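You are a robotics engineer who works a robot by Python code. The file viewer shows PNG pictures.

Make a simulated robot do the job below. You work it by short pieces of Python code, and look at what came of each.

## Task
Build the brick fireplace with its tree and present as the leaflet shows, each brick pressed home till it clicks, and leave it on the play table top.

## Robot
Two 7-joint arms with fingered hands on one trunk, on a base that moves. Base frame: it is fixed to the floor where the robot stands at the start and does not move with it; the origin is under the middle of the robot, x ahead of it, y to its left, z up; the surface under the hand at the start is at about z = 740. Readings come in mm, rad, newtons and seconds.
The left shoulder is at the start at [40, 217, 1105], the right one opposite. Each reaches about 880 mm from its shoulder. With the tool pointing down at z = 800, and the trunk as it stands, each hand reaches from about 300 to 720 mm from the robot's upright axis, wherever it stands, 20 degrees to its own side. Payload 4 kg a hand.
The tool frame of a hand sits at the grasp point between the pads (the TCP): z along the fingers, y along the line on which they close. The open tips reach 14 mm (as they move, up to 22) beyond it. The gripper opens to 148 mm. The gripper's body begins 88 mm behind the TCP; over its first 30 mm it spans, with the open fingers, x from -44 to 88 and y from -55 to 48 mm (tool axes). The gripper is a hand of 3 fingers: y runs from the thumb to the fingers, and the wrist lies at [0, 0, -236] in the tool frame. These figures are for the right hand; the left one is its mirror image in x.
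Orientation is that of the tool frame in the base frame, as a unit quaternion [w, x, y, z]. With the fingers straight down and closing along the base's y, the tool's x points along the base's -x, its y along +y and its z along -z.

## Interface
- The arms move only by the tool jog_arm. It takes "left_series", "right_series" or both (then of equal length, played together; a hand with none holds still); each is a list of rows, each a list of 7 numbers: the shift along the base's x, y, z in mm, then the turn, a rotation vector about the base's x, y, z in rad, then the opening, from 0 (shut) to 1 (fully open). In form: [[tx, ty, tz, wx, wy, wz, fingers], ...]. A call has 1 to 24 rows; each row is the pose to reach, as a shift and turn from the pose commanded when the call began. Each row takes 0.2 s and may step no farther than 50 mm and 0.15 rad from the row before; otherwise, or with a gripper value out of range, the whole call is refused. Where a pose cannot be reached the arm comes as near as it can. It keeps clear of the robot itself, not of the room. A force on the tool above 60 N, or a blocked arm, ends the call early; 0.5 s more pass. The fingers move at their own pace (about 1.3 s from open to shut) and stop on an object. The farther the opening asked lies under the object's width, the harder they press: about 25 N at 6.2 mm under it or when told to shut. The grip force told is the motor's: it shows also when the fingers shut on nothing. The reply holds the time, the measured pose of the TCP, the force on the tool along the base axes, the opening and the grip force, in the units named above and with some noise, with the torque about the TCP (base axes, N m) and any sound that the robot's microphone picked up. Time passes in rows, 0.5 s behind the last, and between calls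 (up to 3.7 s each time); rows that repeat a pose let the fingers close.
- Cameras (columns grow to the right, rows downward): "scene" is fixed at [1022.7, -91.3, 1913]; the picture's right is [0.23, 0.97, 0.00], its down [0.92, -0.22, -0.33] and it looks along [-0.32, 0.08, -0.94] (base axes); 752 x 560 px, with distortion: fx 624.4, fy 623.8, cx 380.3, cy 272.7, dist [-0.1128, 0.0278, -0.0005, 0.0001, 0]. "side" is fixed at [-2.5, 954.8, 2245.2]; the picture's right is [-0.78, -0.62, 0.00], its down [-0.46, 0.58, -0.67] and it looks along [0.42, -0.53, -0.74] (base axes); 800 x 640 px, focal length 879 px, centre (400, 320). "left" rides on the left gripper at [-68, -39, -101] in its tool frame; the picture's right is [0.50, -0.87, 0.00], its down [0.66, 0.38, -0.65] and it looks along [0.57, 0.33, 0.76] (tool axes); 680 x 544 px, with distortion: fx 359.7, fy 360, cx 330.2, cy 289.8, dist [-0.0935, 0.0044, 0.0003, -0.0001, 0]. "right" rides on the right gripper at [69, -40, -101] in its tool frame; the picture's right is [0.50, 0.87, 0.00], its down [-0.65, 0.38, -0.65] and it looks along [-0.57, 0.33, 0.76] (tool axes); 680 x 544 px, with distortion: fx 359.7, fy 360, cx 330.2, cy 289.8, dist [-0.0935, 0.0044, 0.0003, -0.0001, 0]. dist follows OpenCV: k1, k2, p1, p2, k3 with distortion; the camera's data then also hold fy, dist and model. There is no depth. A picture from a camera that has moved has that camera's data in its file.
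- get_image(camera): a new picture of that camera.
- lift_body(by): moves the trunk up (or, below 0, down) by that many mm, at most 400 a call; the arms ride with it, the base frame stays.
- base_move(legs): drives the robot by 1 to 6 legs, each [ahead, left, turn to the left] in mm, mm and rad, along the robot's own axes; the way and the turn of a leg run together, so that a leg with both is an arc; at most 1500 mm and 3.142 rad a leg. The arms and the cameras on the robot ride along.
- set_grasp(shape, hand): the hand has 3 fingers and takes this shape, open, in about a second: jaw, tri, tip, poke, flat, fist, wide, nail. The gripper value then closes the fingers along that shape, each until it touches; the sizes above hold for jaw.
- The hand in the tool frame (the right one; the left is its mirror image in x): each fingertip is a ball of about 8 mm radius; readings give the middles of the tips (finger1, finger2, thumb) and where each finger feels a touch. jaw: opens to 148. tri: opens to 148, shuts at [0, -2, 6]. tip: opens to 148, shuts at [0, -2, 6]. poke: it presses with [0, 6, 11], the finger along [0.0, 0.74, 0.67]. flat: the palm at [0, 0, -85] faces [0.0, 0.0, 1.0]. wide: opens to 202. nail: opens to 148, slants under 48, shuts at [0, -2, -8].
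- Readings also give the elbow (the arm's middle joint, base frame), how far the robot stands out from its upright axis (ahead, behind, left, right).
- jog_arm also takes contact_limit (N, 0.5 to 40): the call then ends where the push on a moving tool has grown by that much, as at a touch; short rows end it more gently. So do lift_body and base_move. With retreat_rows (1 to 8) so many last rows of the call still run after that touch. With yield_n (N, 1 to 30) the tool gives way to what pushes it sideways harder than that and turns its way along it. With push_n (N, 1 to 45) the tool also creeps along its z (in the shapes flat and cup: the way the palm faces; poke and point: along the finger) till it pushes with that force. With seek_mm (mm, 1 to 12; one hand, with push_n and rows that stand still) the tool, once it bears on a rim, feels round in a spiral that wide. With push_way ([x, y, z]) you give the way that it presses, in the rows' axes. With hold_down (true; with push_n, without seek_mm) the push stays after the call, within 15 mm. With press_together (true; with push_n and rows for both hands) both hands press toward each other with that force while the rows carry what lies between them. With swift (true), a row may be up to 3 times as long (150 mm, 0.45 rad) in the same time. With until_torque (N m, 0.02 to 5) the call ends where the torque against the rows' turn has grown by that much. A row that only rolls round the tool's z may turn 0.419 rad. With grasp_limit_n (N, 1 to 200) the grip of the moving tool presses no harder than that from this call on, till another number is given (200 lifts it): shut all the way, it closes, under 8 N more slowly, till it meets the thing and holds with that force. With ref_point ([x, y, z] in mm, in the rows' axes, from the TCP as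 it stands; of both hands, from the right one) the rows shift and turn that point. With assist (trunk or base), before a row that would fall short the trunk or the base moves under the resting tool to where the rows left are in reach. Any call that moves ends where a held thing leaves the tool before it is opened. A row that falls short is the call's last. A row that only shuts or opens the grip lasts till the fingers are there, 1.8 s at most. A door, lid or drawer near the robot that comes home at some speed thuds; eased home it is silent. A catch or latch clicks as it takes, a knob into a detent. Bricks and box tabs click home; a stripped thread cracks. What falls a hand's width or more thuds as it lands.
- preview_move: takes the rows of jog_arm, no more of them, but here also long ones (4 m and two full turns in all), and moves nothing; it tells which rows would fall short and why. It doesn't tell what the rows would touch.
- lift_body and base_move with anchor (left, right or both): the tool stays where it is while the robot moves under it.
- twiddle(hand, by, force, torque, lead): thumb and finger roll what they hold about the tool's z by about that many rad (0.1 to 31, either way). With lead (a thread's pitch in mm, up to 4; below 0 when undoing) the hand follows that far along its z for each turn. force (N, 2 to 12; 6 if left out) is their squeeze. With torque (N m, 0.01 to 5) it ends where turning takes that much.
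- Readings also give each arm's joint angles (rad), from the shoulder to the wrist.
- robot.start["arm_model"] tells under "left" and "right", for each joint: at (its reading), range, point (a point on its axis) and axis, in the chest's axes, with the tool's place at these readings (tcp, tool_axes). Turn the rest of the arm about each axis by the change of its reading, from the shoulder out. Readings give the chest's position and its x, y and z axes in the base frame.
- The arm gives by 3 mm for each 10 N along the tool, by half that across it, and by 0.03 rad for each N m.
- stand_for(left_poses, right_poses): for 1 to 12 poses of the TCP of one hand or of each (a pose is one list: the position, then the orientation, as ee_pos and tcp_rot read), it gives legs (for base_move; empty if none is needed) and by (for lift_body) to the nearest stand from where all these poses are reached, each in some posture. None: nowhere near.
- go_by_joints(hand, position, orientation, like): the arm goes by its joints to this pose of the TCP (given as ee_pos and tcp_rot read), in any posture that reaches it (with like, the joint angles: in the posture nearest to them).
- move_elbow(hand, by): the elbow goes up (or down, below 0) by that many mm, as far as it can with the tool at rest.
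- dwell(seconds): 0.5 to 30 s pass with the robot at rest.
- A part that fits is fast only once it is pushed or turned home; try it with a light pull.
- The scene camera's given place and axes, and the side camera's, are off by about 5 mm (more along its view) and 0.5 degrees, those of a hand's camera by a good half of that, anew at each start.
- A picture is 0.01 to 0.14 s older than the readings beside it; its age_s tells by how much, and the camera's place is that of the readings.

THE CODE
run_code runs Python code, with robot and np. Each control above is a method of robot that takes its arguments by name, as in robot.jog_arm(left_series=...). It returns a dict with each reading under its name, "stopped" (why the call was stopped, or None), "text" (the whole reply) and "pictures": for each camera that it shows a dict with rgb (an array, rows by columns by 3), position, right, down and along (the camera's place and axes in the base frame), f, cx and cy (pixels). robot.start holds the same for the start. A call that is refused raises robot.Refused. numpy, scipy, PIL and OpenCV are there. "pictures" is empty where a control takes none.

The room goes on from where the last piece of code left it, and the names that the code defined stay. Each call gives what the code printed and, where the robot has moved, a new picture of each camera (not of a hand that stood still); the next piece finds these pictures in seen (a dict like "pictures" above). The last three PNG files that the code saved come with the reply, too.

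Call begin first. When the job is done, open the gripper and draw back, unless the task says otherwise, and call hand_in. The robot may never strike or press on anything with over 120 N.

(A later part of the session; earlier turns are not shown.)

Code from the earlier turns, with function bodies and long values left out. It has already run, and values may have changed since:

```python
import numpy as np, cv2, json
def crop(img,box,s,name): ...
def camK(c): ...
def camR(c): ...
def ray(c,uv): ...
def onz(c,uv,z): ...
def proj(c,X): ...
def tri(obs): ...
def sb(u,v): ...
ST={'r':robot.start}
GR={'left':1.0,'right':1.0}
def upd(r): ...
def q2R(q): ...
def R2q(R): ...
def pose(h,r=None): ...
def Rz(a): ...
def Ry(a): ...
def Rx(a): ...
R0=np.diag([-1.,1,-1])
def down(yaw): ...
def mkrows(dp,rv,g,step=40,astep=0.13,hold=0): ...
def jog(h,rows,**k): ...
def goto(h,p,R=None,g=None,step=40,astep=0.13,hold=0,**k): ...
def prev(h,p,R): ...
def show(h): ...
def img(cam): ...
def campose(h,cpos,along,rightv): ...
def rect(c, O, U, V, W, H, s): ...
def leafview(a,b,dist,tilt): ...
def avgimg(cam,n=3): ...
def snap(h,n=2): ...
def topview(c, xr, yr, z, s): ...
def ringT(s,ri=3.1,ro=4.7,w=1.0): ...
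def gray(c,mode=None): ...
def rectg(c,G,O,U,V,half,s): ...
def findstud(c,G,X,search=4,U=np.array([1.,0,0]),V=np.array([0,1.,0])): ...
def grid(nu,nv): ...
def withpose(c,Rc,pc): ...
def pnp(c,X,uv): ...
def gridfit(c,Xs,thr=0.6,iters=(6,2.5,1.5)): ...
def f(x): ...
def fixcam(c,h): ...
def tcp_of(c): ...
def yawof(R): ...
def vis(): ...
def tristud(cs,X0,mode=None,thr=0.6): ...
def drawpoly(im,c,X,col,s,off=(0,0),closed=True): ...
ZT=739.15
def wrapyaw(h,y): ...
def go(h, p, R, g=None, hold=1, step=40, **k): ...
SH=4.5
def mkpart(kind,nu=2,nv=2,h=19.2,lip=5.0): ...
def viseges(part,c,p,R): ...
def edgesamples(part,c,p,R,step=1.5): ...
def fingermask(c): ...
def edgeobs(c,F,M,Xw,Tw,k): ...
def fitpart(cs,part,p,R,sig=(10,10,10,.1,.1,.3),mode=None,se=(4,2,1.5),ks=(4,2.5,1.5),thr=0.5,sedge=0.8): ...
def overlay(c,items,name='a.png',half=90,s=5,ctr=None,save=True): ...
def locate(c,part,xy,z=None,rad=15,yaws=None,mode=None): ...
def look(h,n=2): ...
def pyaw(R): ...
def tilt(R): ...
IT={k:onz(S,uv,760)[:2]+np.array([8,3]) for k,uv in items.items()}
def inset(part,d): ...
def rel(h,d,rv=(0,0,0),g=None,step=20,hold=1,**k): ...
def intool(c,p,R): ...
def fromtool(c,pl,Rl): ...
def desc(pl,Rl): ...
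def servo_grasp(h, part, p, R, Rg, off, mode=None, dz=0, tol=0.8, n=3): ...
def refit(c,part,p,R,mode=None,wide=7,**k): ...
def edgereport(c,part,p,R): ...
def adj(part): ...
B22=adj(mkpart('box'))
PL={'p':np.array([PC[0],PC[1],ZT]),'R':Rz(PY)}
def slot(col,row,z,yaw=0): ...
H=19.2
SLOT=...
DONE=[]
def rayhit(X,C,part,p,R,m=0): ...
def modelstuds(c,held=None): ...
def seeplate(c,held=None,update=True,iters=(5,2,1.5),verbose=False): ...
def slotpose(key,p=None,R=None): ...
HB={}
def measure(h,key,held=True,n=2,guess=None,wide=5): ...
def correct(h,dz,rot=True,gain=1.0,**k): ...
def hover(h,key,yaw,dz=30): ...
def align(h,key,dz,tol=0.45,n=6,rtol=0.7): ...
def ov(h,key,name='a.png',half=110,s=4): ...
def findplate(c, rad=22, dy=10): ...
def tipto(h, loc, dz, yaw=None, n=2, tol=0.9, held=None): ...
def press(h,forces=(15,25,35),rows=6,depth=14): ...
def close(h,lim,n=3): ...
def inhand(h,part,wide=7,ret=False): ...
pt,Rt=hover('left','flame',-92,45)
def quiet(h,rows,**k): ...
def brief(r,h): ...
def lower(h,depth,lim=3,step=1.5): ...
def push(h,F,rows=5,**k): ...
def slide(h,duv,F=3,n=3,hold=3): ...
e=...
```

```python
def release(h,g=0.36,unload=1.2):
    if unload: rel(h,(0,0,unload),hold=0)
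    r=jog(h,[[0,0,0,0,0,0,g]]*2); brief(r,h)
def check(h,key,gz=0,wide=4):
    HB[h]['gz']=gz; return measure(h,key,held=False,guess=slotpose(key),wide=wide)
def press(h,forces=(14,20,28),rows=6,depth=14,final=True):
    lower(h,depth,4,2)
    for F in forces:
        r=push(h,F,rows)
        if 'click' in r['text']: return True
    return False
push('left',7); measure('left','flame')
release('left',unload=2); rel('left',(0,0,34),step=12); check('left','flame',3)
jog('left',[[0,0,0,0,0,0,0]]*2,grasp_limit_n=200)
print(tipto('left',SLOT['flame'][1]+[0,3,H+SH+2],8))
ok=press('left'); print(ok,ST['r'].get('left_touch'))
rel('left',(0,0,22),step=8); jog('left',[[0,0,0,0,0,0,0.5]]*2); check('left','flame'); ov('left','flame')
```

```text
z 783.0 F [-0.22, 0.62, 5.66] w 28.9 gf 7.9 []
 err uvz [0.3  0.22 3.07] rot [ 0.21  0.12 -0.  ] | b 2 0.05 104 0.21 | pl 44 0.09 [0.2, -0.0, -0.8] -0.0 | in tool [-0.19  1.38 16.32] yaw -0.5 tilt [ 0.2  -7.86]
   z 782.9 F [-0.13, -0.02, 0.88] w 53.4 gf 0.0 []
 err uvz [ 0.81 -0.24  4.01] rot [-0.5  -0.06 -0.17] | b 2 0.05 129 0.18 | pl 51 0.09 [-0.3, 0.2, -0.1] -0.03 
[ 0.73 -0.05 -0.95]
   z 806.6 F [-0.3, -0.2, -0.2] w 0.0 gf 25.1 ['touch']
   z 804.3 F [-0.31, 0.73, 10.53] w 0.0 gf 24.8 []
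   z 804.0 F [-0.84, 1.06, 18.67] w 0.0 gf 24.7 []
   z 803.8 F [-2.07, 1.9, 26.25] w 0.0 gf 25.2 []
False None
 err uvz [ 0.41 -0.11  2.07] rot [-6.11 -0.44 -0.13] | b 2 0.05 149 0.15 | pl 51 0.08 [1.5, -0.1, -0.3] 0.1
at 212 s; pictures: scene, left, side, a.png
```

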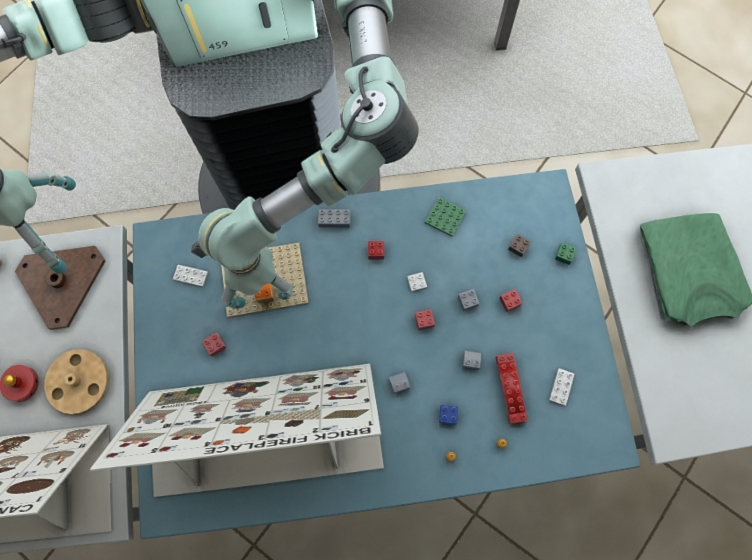

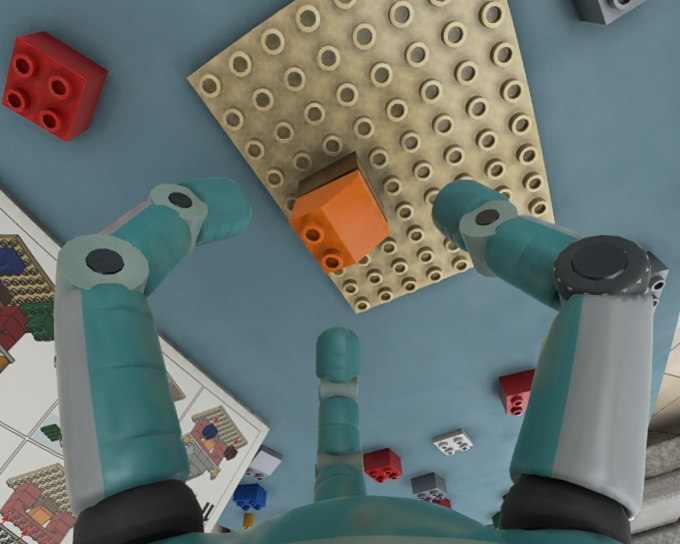

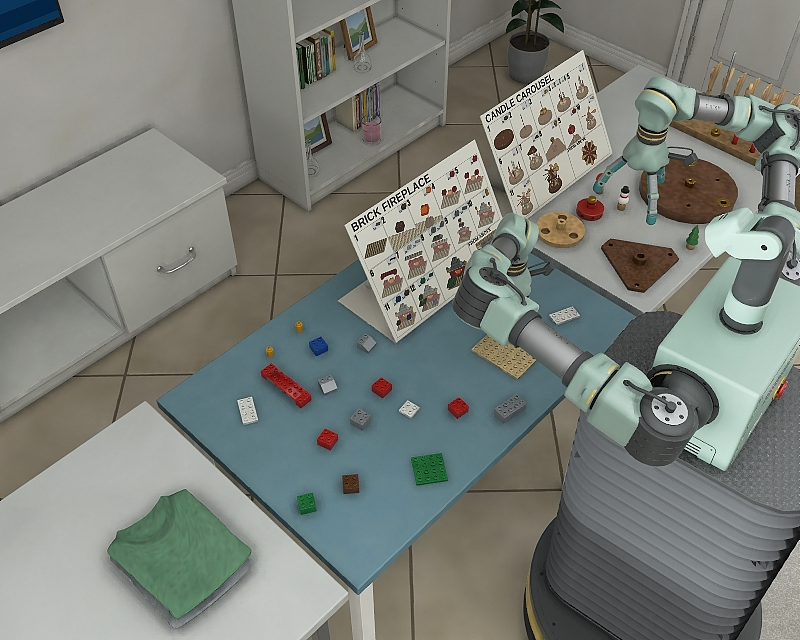

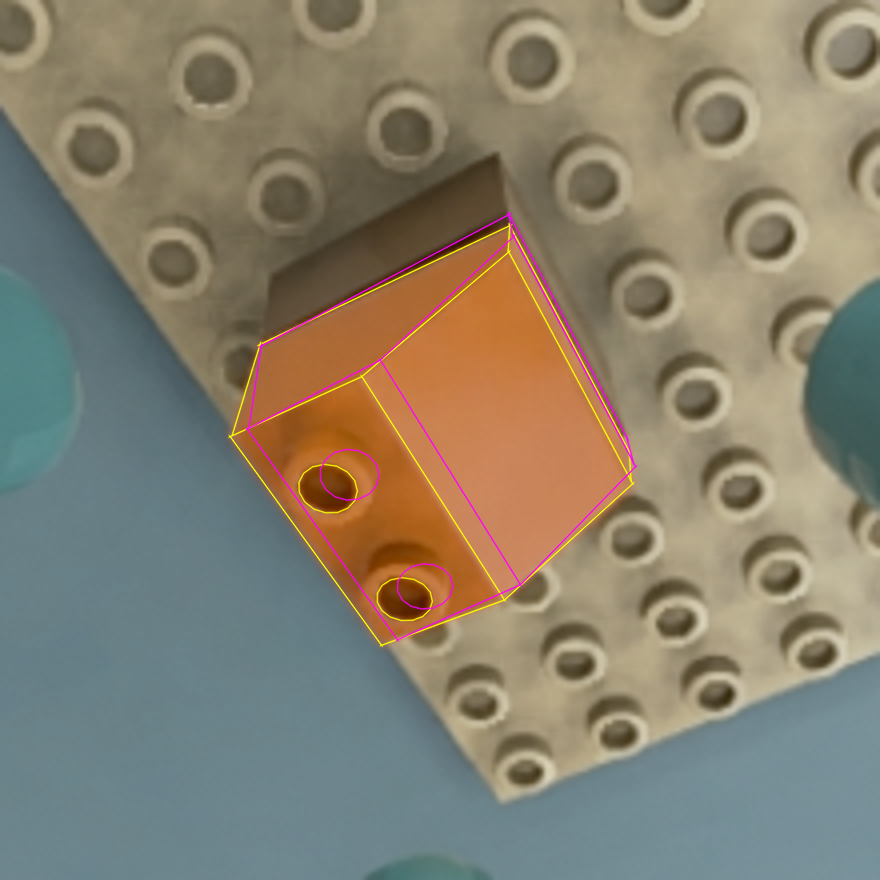

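```python
jog('left',[[0,0,0,0,0,0,0]]*2)
print(tipto('left',SLOT['flame'][1]+[0,-11,18],10))
ok=press('left',forces=(8,14,20)); print(ok,ST['r'].get('left_touch'),ST['r']['left_fingertips'])
rel('left',(0,0,26),step=8); jog('left',[[0,0,0,0,0,0,0.5]]*2); check('left','flame'); ov('left','flame')
```

```text
[-0.25  0.03 -0.06]
   z 797.4 F [-0.1, -1.1, 0.2] w 0.0 gf 24.6 ['touch']
   z 795.9 F [-1.57, 0.38, 6.79] w 0.0 gf 24.3 []
   z 780.2 F [-1.09, 0.32, 3.24] w 0.0 gf 25.1 []
   z 764.8 F [-0.48, 0.64, 10.73] w 0.0 gf 24.5 []
False [[-16.5, 18.5, -8.1], [16.2, 19.1, -7.6], None] [[-5.2, 2.9, 4.8], [5.5, 2.5, 4.6], [-0.4, -6.0, 5.1]]
Traceback (most recent call last):
  File "code36", line 5, in <module>
    rel('left',(0,0,26),step=8); jog('left',[[0,0,0,0,0,0,0.5]]*2); check('left','flame'); ov('left','flame')
                                                                    ~~~~~^^^^^^^^^^^^^^^^
  File "code35", line 6, in check
    HB[h]['gz']=gz; return measure(h,key,held=False,guess=slotpose(key),wide=wide)
                           ~~~~~~~^^^^^^^^^^^^^^^^^^^^^^^^^^^^^^^^^^^^^^^^^^^^^^^^
  File "code23", line 55, in measure
    pp,Rp_,pi=seeplate(c,(part,p,R))
              ~~~~~~~~^^^^^^^^^^^^^^
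  File "code23", line 37, in seeplate
    if len(X)<3: raise RuntimeError('too few studs %d'%len(X))
                 ^^^^^^^^^^^^^^^^^^^^^^^^^^^^^^^^^^^^^^^^^^^^^
RuntimeError: too few studs 0
at 226 s; pictures: scene, left, side
```

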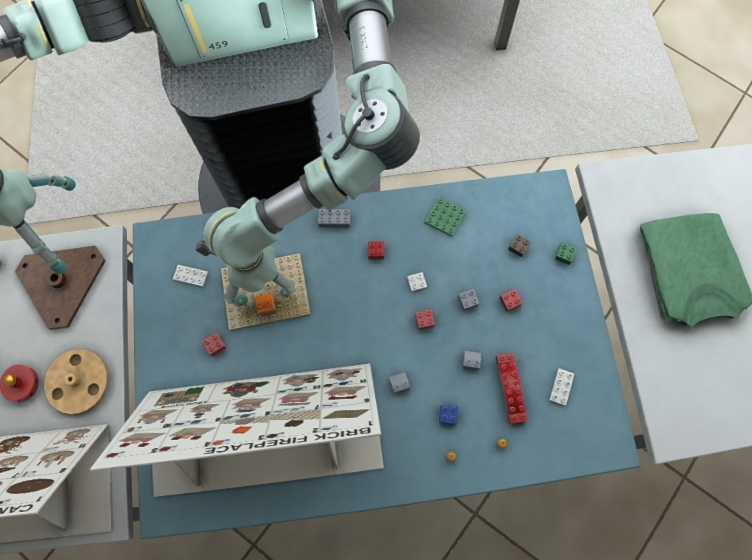

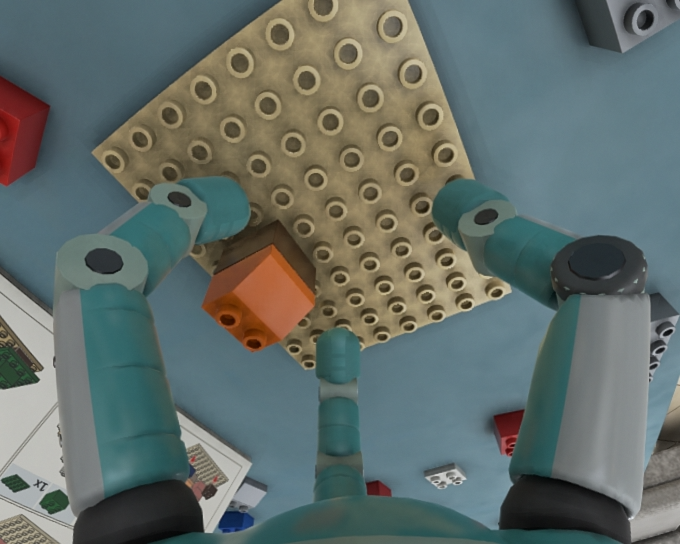

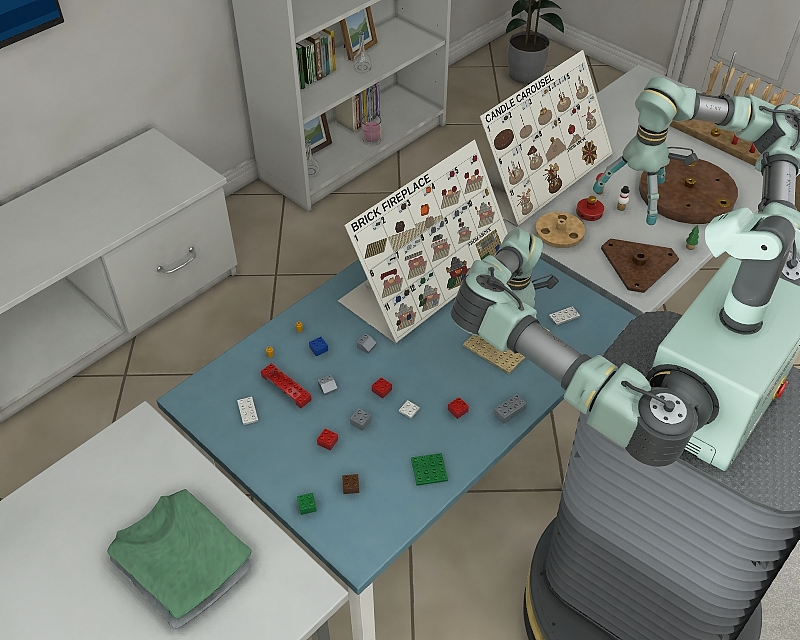

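```python
rel('left',(0,0,35),step=12)
c=look('left'); findplate(c,rad=30); check('left','flame',1); ov('left','flame')
```

```text
plate [   0.43  622.17 -221.54  -91.26] was [ 597.84 -219.87  739.15] -92.75557223022297
 err uvz [0.26 0.1  0.61] rot [ 0.88 -0.97 -0.32] | b 2 0.07 135 0.23 | pl 59 0.08 [0.1, 0.3, -0.4] -0.29
at 227 s; pictures: scene, left, side, a.png
```

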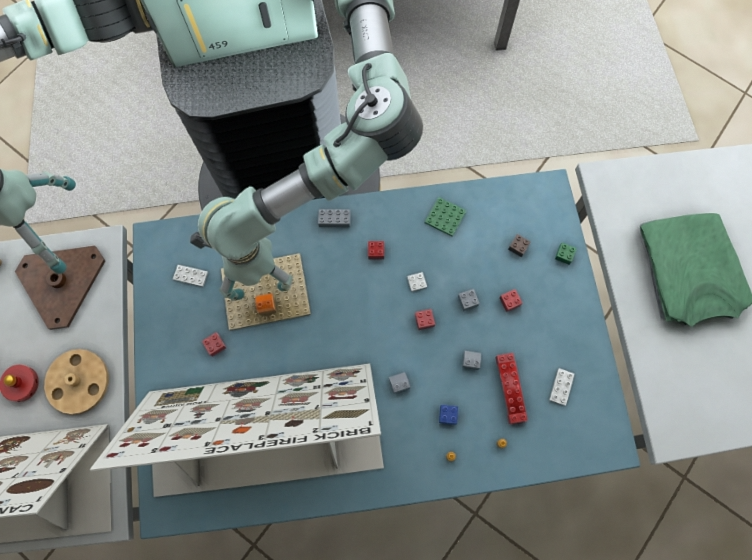

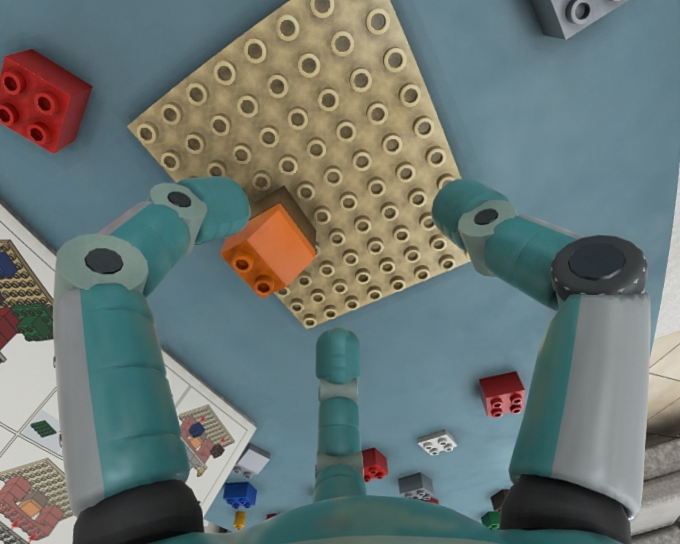

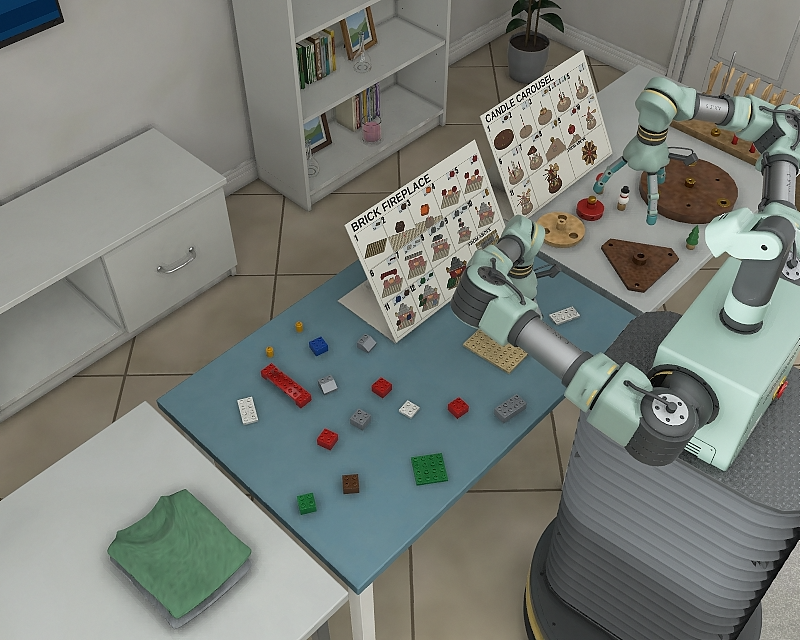

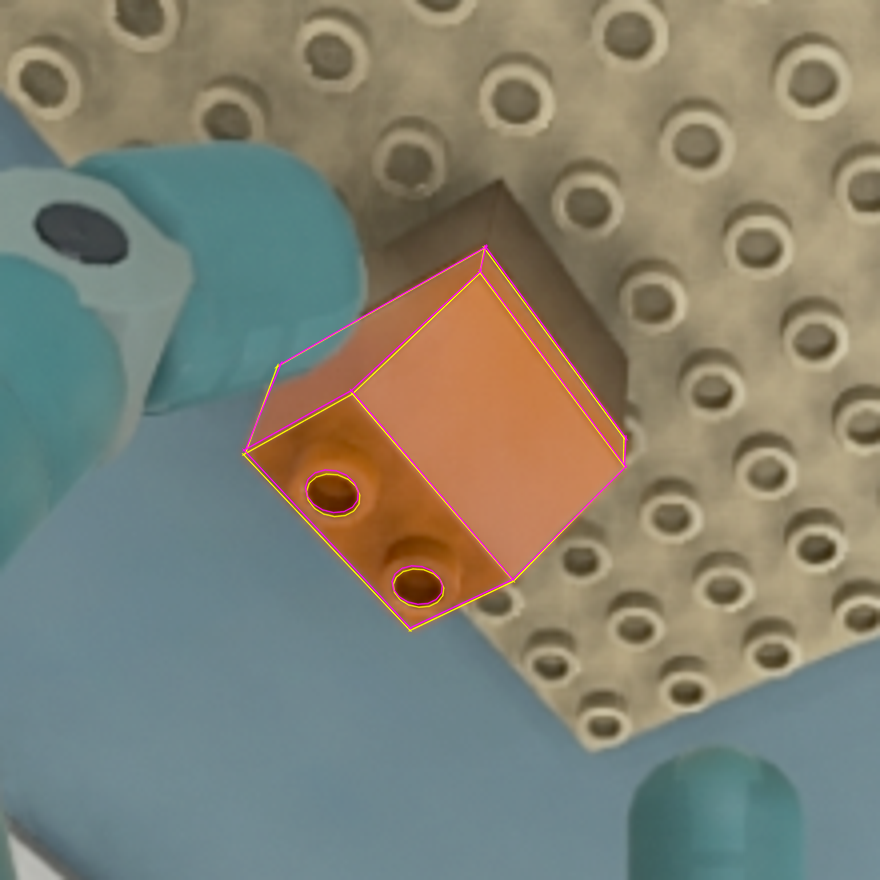

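```python
def press(h,forces=(14,20,28),rows=6,depth=14,maxsink=5):
    r=lower(h,depth,4,2); z0=r[h+'_ee_pos'][2]
    if 'click' in r['text']: return True
    for F in forces:
        r=push(h,F,rows)
        if 'click' in r['text']: return True
        if r[h+'_ee_pos'][2]<z0-maxsink: print('sank too far'); break
    return False
jog('left',[[0,0,0,0,0,0,0]]*2)
print(tipto('left',SLOT['flame'][1]+[0,0,H+SH+2],8))
ok=press('left',forces=(8,14,20,26)); print(ok,ST['r'].get('left_touch'),ST['r']['left_fingertips'])
rel('left',(0,0,26),step=8); jog('left',[[0,0,0,0,0,0,0.5]]*2); check('left','flame'); ov('left','flame')
```

```text
[-0.01 -0.48  0.  ]
   z 803.9 F [0.0, 0.4, -0.1] w 0.1 gf 24.9 ['touch']
   z 802.4 F [-0.84, 0.53, 6.64] w 0.1 gf 24.6 []
   z 802.0 F [-0.78, 1.21, 12.65] w 0.1 gf 24.8 []
   z 802.1 F [-1.61, 1.59, 19.17] w 0.1 gf 24.9 ['heard: click']
True None [[-4.3, 3.7, 5.8], [6.3, 3.4, 4.5], [-0.2, -4.6, 5.9]]
 err uvz [ 0.35 -0.02  0.38] rot [-0.12 -0.38 -0.12] | b 2 0.03 151 0.15 | pl 52 0.06 [2.0, -1.1, -0.4] -0.08
at 240 s; pictures: scene, left, side, a.png
```

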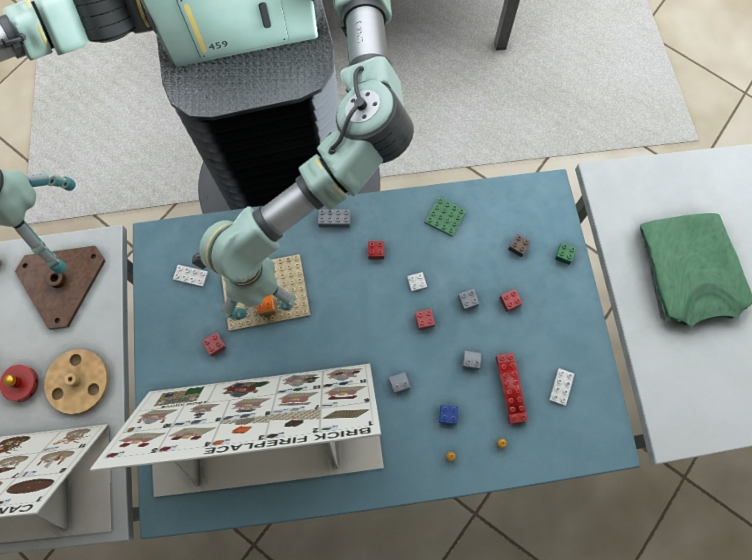

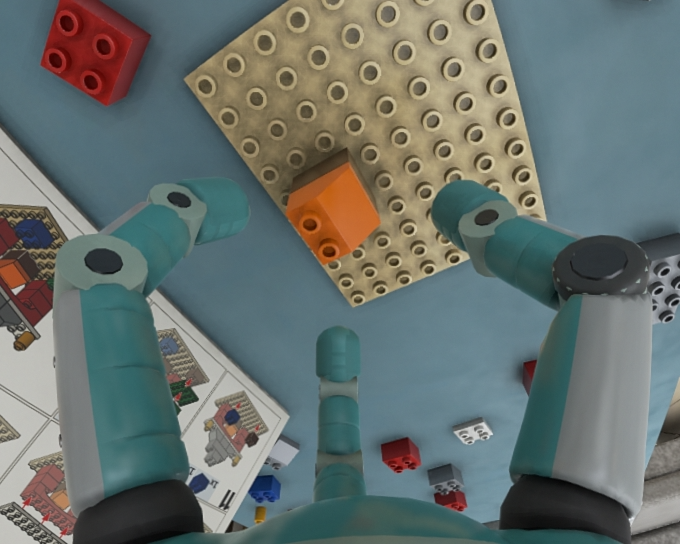

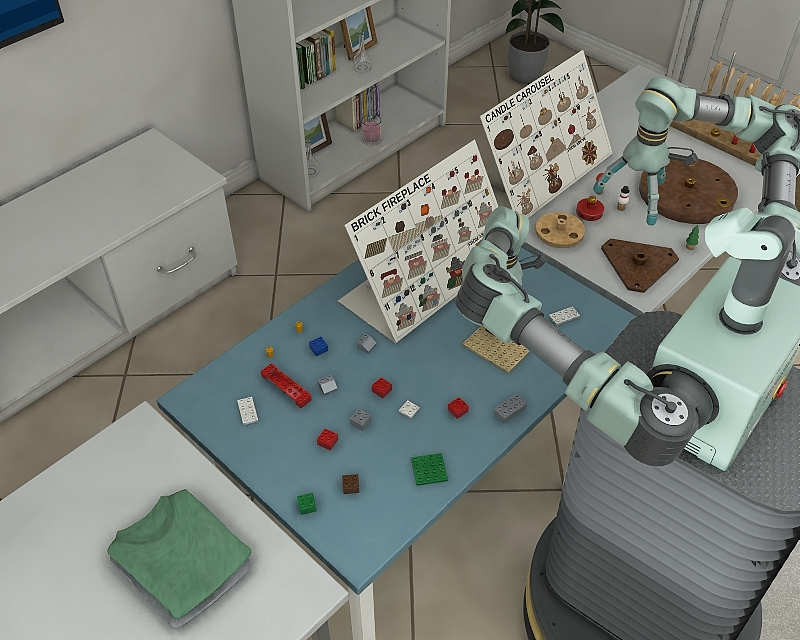

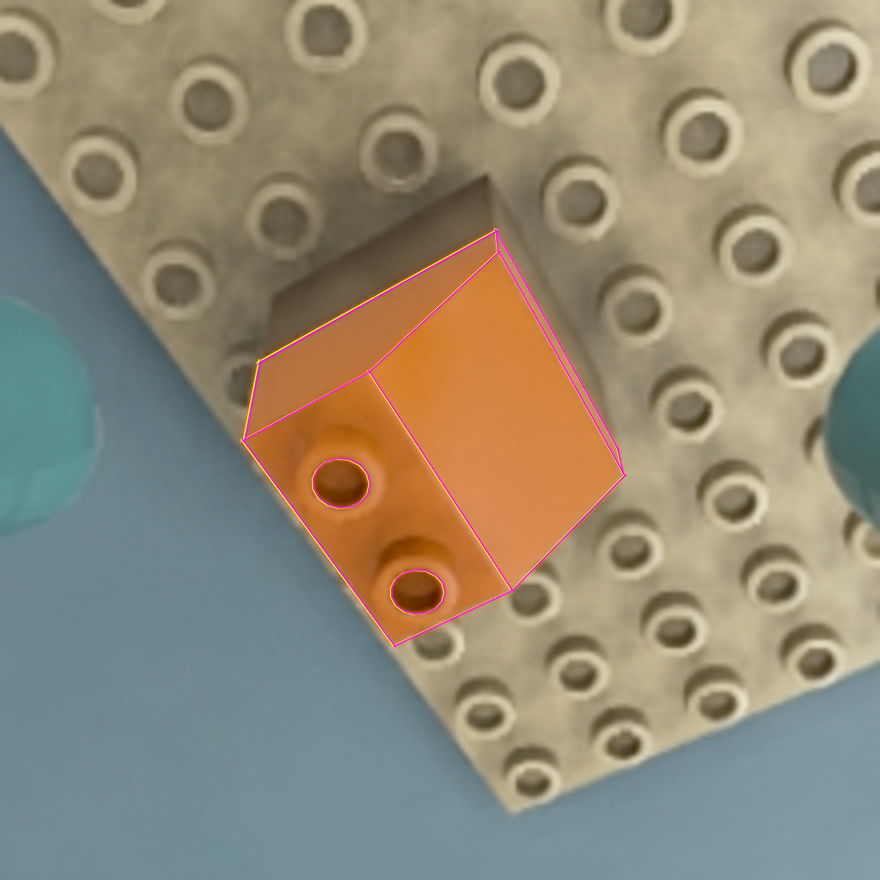

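```python
DONE.append('flame')
MODE=dict(red=(1,0,0),blue=(0,0,1),green=(0,1,0))
def pick(h,name,part,pref,zoff=22.3,yoff=0,lim=10,mode=None,g=0.42,ks=None,zlook=825,lift=70,xoff=0,Rg=np.eye(3),lookyaw=None,tol=0.9,yaws=None):
    go(h,[*IT[name],zlook],down(pref if lookyaw is None else lookyaw),g=max(g,0.5))
    c=look(h); p,R,info=locate(c,part,IT[name],mode=mode,yaws=yaws); print('found',p,'%.1f'%pyaw(R),info)
    assert info['sc']>0.25 and info['ns']>=min(3,len(part['st']))
    ks=ks or (0,90,180,270); k=min(ks,key=lambda k:abs(wrapyaw(h,pyaw(R)+k)-pref)); R=R@Rz(k) if part['kind']!='slope' else R; k=k if part['kind']=='slope' else 0
    Rt=Rz(k)@Rg@R0; off=Rz(k)@np.array([xoff,yoff,zoff])
    r=go(h,p+Rz(pyaw(R))@off+[0,0,28],Rz(pyaw(R))@Rt,g=g); assert not r['stopped']
    p,R=servo_grasp(h,part,p,R,Rt,off,mode=mode,dz=4,n=1); p,R=servo_grasp(h,part,p,R,Rt,off,mode=mode,tol=tol,n=3)
    c=look(h); p,R,info=fitpart(c,part,p,R,sig=(6,6,2,.003,.003,.1),mode=mode); pl,Rl=intool(c,p,R); print('  before',desc(pl,Rl))
    HB[h]=dict(pl=pl,Rl=Rl,mode=mode); close(h,lim); inhand(h,part)
    rel(h,(0,0,12),step=6,hold=0); rel(h,(0,0,lift-12),step=25); inhand(h,part)
def carry(h,key,yaw,dz=40,zsafe=None):
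    pt,Rt=hover(h,key,yaw,dz); p0,Rc=pose(h); top=ZT+6.4+max([SLOT[k][1][2]-6.4+SLOT[k][0]['h'] for k in DONE])+SH
    zs=max(pt[2],top+50) if zsafe is None else zsafe
    if p0[2]<zs-3: rel(h,(0,0,zs-p0[2]),step=25,hold=0)
    r=go(h,[pt[0],pt[1],zs],Rt); assert not r['stopped']
    if zs>pt[2]+3:
        seeplate(look(h,1)); pt,Rt=hover(h,key,yaw,dz); go(h,pt,Rt)
def approach(h,key,dz=7.5,tol=0.4):
    measure(h,key); correct(h,20); return align(h,key,dz,tol=tol)
def engage(h,key,zin=3.9,tries=5,F=3):
    lower(h,HB[h]['e'][2]+0.5); e,er=measure(h,key)
    for i in range(tries):
        if e[2]<zin and np.abs(er[:2]).max()<2.2: return True
        d=-e[:2]; nd=np.linalg.norm(d)
        if i>=2 or nd<0.15: a=i*2.4; d=d+0.5*np.array([np.cos(a),np.sin(a)]); nd=np.linalg.norm(d)
        slide(h,d/nd*(nd+0.5),F); e,er=measure(h,key)
    return e[2]<zin
def presson(h,key,loc=(0,0),forces=(14,20,28),yaw=None,up=24,gz=None):
    part=SLOT[key][0]
    if GR[h]>0: jog(h,[[0,0,0,0,0,0,0]]*2,grasp_limit_n=200)
    tipto(h,SLOT[key][1]+SLOT[key][2]@np.array([loc[0],loc[1],part['h']+SH+2.3+2.5]),6,yaw=yaw,held=(part,*slotpose(key)))
    ok=press(h,forces); rel(h,(0,0,up),step=8); return ok
def finish(h,key,F=6,g=0.36,**k):
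    push(h,F); release(h,g,unload=F*.3); rel(h,(0,0,14+SLOT[key][0]['h']),step=12); e,er=check(h,key,3)
    assert np.hypot(*e[:2])<1.6 and e[2]<5.5
    ok=presson(h,key,**k); jog(h,[[0,0,0,0,0,0,0.5]]*2); e,er=check(h,key); print('CLICK' if ok else 'no click',key)
    if ok: DONE.append(key)
    ov(h,key); return ok
rel('left',(0,0,40))
pick('left','redA',B22,150,mode=MODE['red'],yoff=-1.5)
carry('left','rL1',178); show('left'); approach('left','rL1'); ov('left','rL1')
```

```text
found [590.9    9.25 739.78] 77.4 {'ns': 4, 'srms': 0.08, 'ne': 140, 'emed': 0.16, 'q': 0.81, 'sc': 0.55}
  servo [  0.18   0.29 -24.62] [-0.02 -0.35 -0.04] {'ns': 4, 'srms': 0.05, 'ne': 139, 'emed': 0.13, 'q': 0.8}
  servo [ 0.57 -0.45 -4.89] [-0.04  0.09 -0.12] {'ns': 4, 'srms': 0.1, 'ne': 138, 'emed': 0.15, 'q': 0.8}
  servo [-0.48  1.06 -0.33] [-0.01  0.   -0.03] {'ns': 4, 'srms': 0.11, 'ne': 136, 'emed': 0.13, 'q': 0.8}
  servo [-0.26 -0.23  0.69] [ 0.07  0.06 -0.1 ] {'ns': 4, 'srms': 0.12, 'ne': 136, 'emed': 0.13, 'q': 0.79}
  before in tool [-0.24  1.77 21.61] yaw -0.1 tilt [0.03 0.19]
   closed w 30.5 gf 10.1 F [0.14, 0.09, -0.06] tips [[-21.2, 12.9, 5.8], [20.1, 9.5, 5.7], [0.2, -19.7, 5.4]] touch [[-17.0, 12.0, 6.4], [14.9, 10.2, 5.1], [-0.1, -14.3, 5.2]]
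   in tool [-1.35  0.96 20.8 ] yaw 1.3 tilt [0.26 0.9 ] {'ns': 4, 'srms': 0.11, 'ne': 101, 'emed': 0.18, 'q': 0.79}
   in tool [-1.59  1.21 20.88] yaw 0.9 tilt [-0.2   2.21] {'ns': 4, 'srms': 0.1, 'ne': 97, 'emed': 0.15, 'q': 0.81}
left pos [ 658.6 -173.3  804.9] yaw 178.05 z [0.001, -0.04, -0.999] F [1.4, 0.3, 0.2] T [0.0, 0.02, 0.0] w 30.0 gf 10.3 J [1.466, 0.159, -1.555, 1.415, -2.25, 1.82, 2.218]
 err uvz [ 0.37 -0.67 38.86] rot [-0.24 -1.18  0.27] | b 4 0.13 104 0.16 | pl 49 0.09 [0.1, 1.1, -0.2] -0.23 | in tool [-1.76  1.76 20.72] yaw 0.8 tilt [-0.35  1.29]
 err uvz [ 0.47  0.35 20.72] rot [-0.14 -0.06 -0.14] | b 4 0.11 107 0.16 | pl 44 0.08 [-0.4, -0.3, -0.7] -0.03 | in tool [-1.85  1.76 20.65] yaw 0.8 tilt [-0.48  1.22]
 err uvz [-0.46  1.16  7.09] rot [-0.15 -0.11 -0.29] | b 4 0.1 110 0.2 | pl 38 0.09 [0.4, -0.1, -0.3] -0.06 | in tool [-1.77  1.8  20.79] yaw 0.7 tilt [-0.49  1.16]
 err uvz [-0.25  0.31  8.39] rot [-0.16  0.16 -0.22] | b 4 0.1 107 0.15 | pl 38 0.09 [0.1, 0.8, -1.2] 0.1 | in tool [-1.8   1.64 20.66] yaw 0.8 tilt [-0.51  1.45]
at 262 s; pictures: scene, left, side, a.png
```

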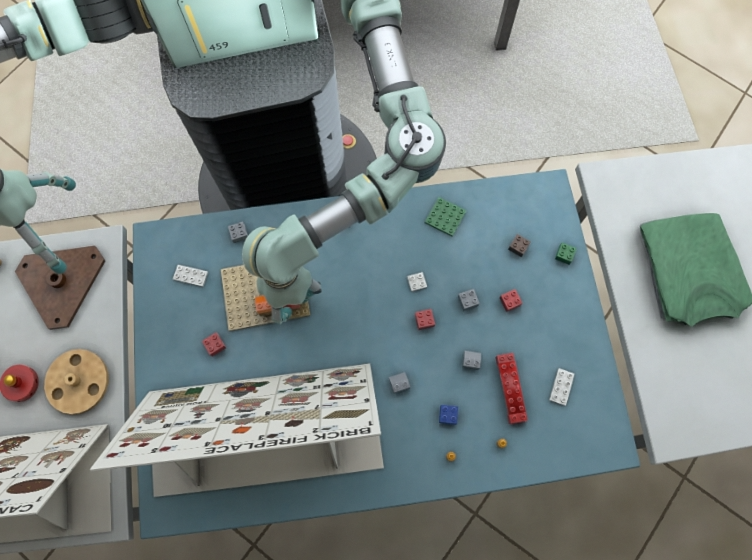

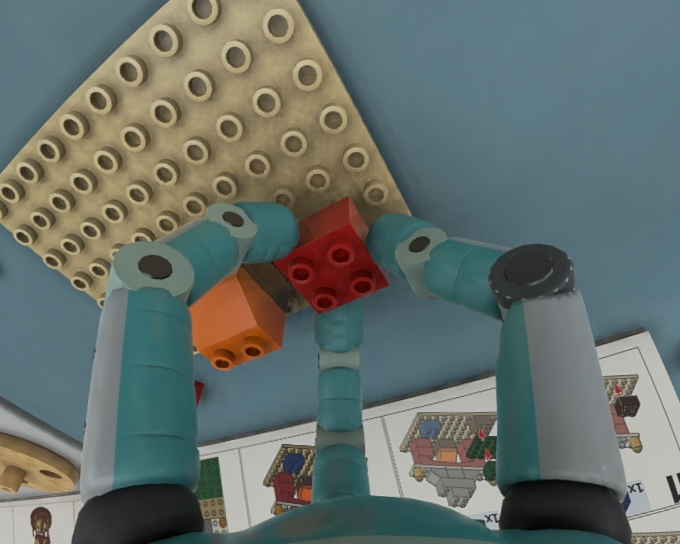

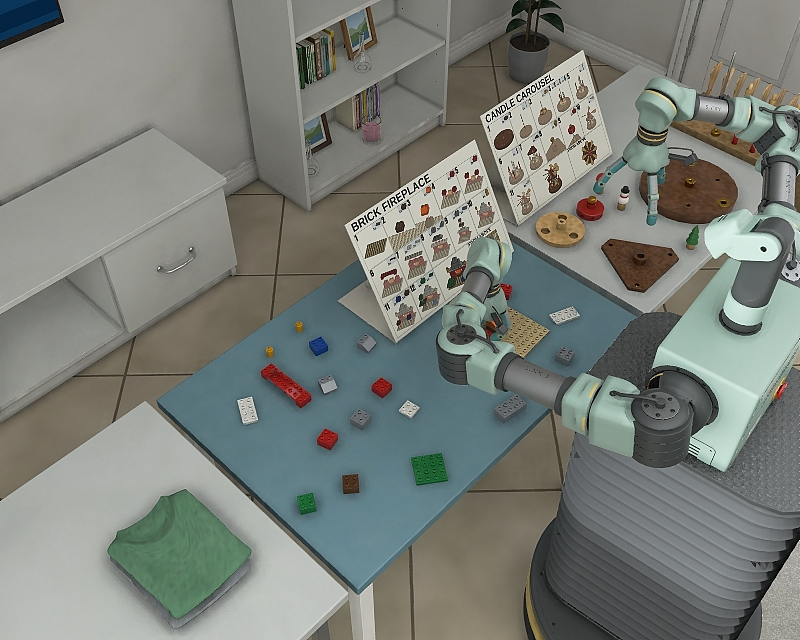

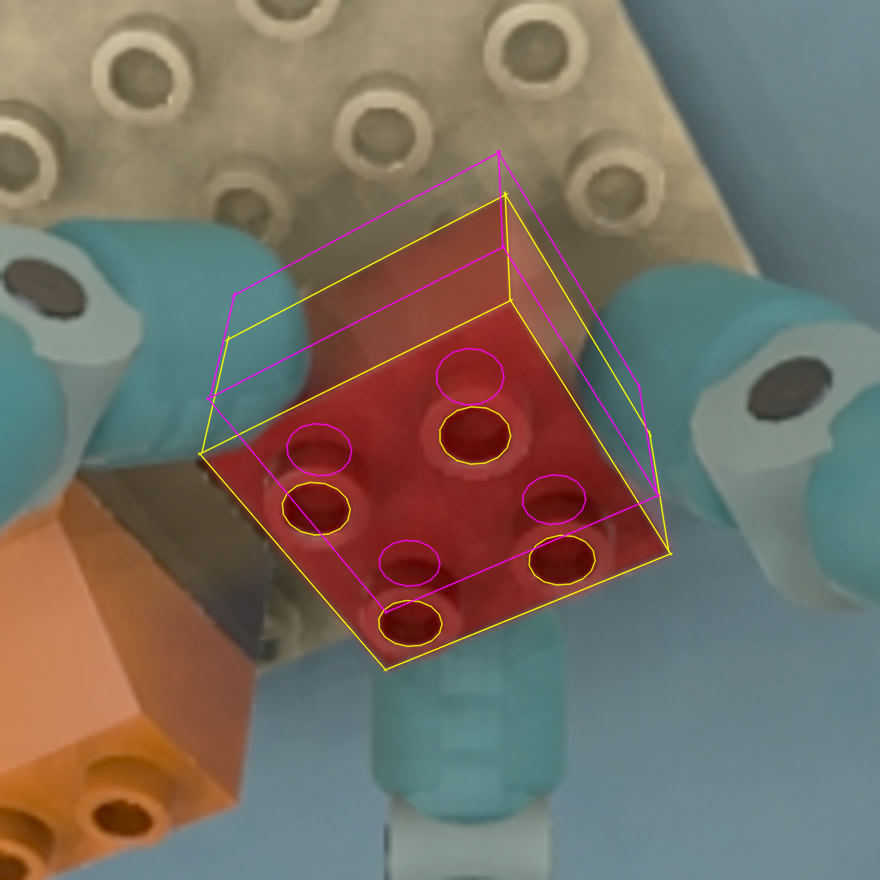

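```python
ok=engage('left','rL1'); print('engaged',ok)
if ok: finish('left','rL1')
```

```text
z 769.4 F [0.7, -0.8, 0.1] w 30.2 gf 10.3 ['touch']
 err uvz [-0.03 -0.04  3.24] rot [ 0.58 -0.27 -0.  ] | b 4 0.08 107 0.15 | pl 38 0.08 [-0.8, -0.2, 0.1] 0.23 | in tool [-1.16  2.2  20.72] yaw 1.2 tilt [0.23 1.03]
engaged True
   z 767.8 F [-0.72, 1.04, 5.05] w 30.2 gf 9.4 []
   z 767.2 F [-0.35, -0.21, 1.08] w 53.3 gf 0.2 []
 err uvz [-0.03 -0.05  3.06] rot [ 0.17  0.29 -0.02] | b 4 0.1 141 0.18 | pl 43 0.1 [0.3, -0.1, -0.4] 0.09 
   z 787.3 F [-0.4, -0.2, -0.3] w 0.1 gf 24.9 ['touch']
   z 783.9 F [0.28, 1.11, 9.93] w 0.1 gf 25.4 ['heard: click']
 err uvz [-0.07 -0.13  0.21] rot [-0.37 -0.1  -0.1 ] | b 4 0.1 140 0.17 | pl 44 0.1 [0.2, -1.1, -0.0] -0.03 
CLICK rL1
at 277 s; pictures: scene, left, side, a.png
```

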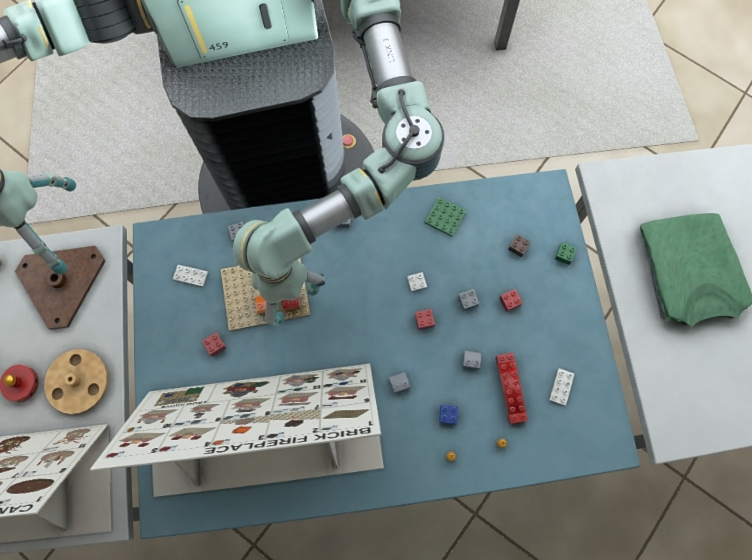

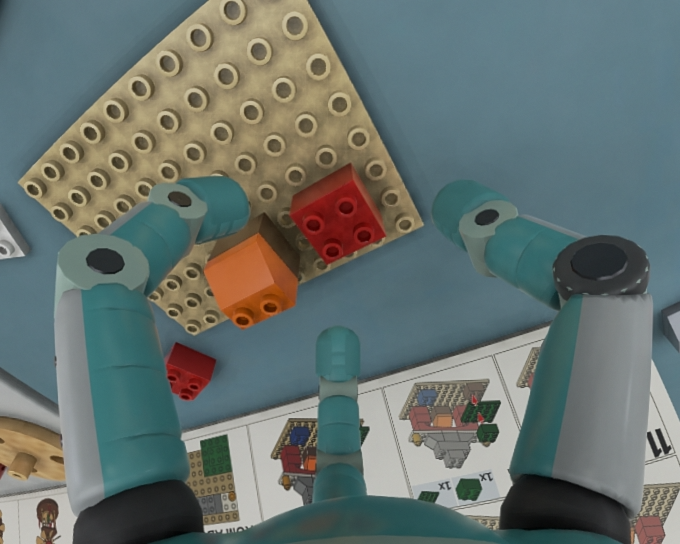

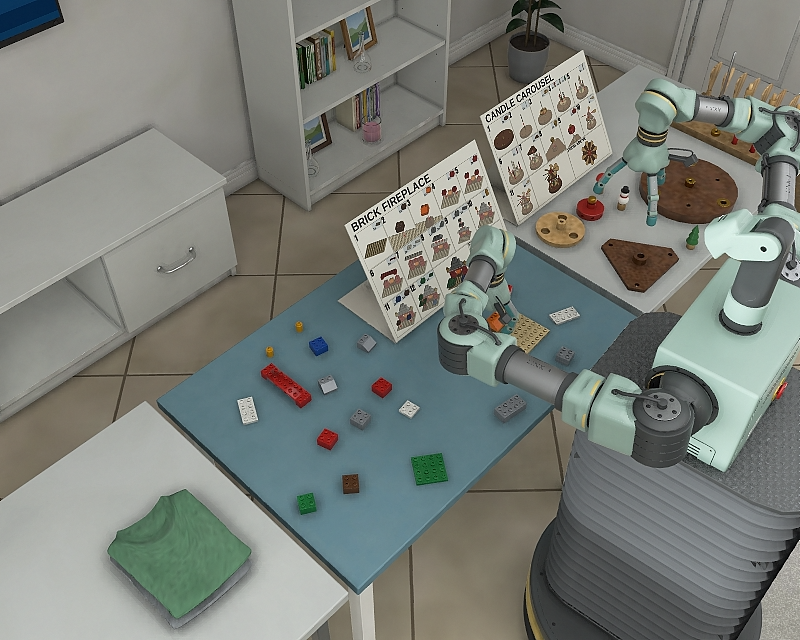

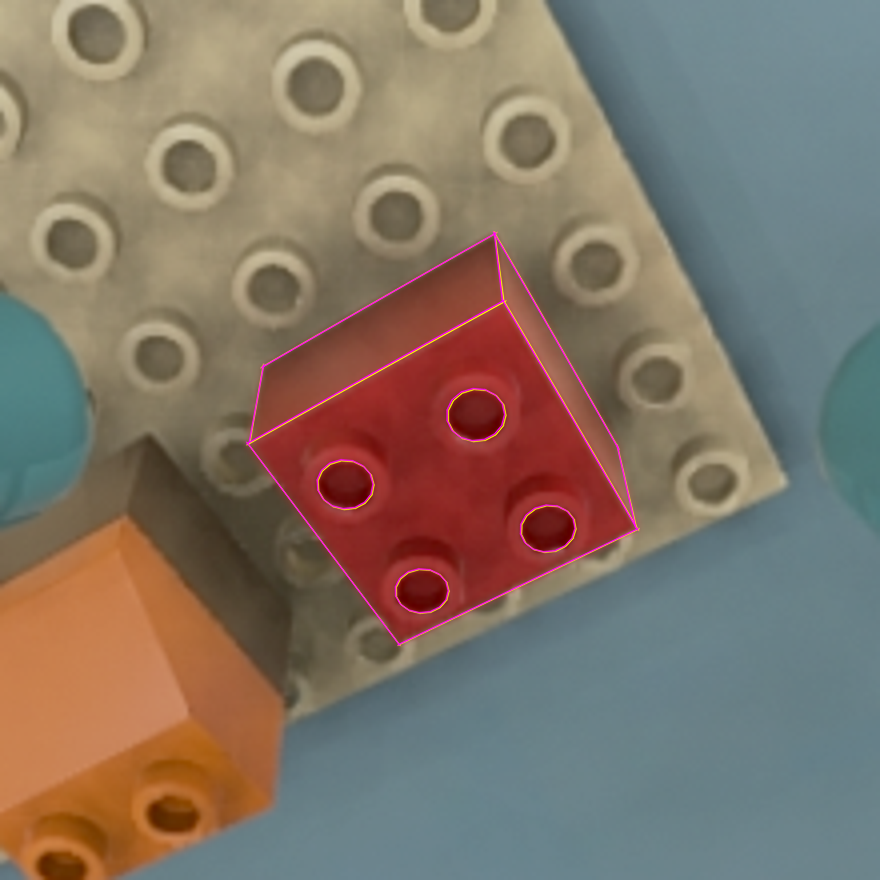

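```python
rel('left',(0,0,70)); go('left',[680,120,920],down(150))
IT['redD']=np.array([706.4,-334.8])
go('right',[620,-400,920],down(10),g=0.5)
pick('right','redD',B22,15,mode=MODE['red'],yoff=-1.5)
carry('right','rR1',-2); show('right'); approach('right','rR1'); ov('right','rR1')
```

```text
found [ 706.58 -335.9   739.48] 20.3 {'ns': 4, 'srms': 0.06, 'ne': 144, 'emed': 0.25, 'q': 0.78, 'sc': 0.6}
  servo [  0.98   0.46 -24.25] [ 0.05 -0.04  0.07] {'ns': 4, 'srms': 0.04, 'ne': 141, 'emed': 0.2, 'q': 0.76}
  servo [-0.5   0.97 -3.03] [-0.04 -0.01  0.04] {'ns': 4, 'srms': 0.11, 'ne': 135, 'emed': 0.23, 'q': 0.79}
  servo [-0.48  0.54 -0.22] [-0.04 -0.13 -0.43] {'ns': 4, 'srms': 0.12, 'ne': 132, 'emed': 0.16, 'q': 0.77}
  before in tool [ 0.21  2.13 22.51] yaw -0.4 tilt [-0.17  0.47]
   closed w 29.4 gf 9.8 F [0.08, 0.09, 0.15] tips [[21.9, 11.9, 5.5], [-20.0, 10.8, 6.3], [-0.1, -19.7, 4.9]] touch [[16.9, 11.6, 5.9], [-15.1, 11.0, 5.7], [0.4, -13.8, 6.4]]
   in tool [ 1.78  0.92 22.26] yaw 0.5 tilt [-0.16  0.89] {'ns': 4, 'srms': 0.13, 'ne': 103, 'emed': 0.31, 'q': 0.79}
   in tool [ 1.74  0.93 21.88] yaw 0.5 tilt [-0.52  2.1 ] {'ns': 4, 'srms': 0.12, 'ne': 100, 'emed': 0.24, 'q': 0.78}
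right pos [ 656.  -272.   806.9] yaw -1.62 z [-0.015, 0.038, -0.999] F [0.6, 0.1, 0.1] T [0.02, -0.04, -0.02] w 29.7 gf 9.3 J [1.492, 0.511, -1.592, 1.644, -2.189, 1.787, 2.175]
 err uvz [-1.12 -0.87 39.59] rot [-0.15  0.05  0.58] | b 4 0.08 105 0.28 | pl 48 0.06 [1.1, -0.2, -0.5] -0.09 | in tool [ 1.88  1.39 21.94] yaw 0.8 tilt [-0.75  2.07]
 err uvz [ 0.09  0.87 20.38] rot [-0.05  0.11 -0.22] | b 4 0.08 106 0.31 | pl 43 0.07 [0.1, -0.5, -1.1] -0.0 | in tool [ 1.86  1.46 21.82] yaw 0.5 tilt [-0.3   1.87]
 err uvz [-0.32  1.19  7.45] rot [-0.09  0.06 -0.28] | b 4 0.09 107 0.31 | pl 40 0.07 [-0.1, 0.1, -1.1] -0.0 | in tool [ 1.77  1.51 21.94] yaw 0.4 tilt [-0.34  1.89]
 err uvz [0.67 0.64 7.61] rot [-0.47  0.61 -0.39] | b 4 0.09 105 0.29 | pl 40 0.06 [-0.5, 0.4, -0.7] 0.01 | in tool [ 1.71  1.7  22.15] yaw 0.3 tilt [0.07 1.37]
 err uvz [-0.06 -0.01  7.11] rot [-0.01  0.46 -0.43] | b 4 0.07 102 0.23 | pl 39 0.07 [1.1, -0.8, -0.3] -0.05 | in tool [ 1.68  1.7  22.18] yaw 0.3 tilt [0.06 1.41]
at 296 s; pictures: scene, right, left, side, a.png
```

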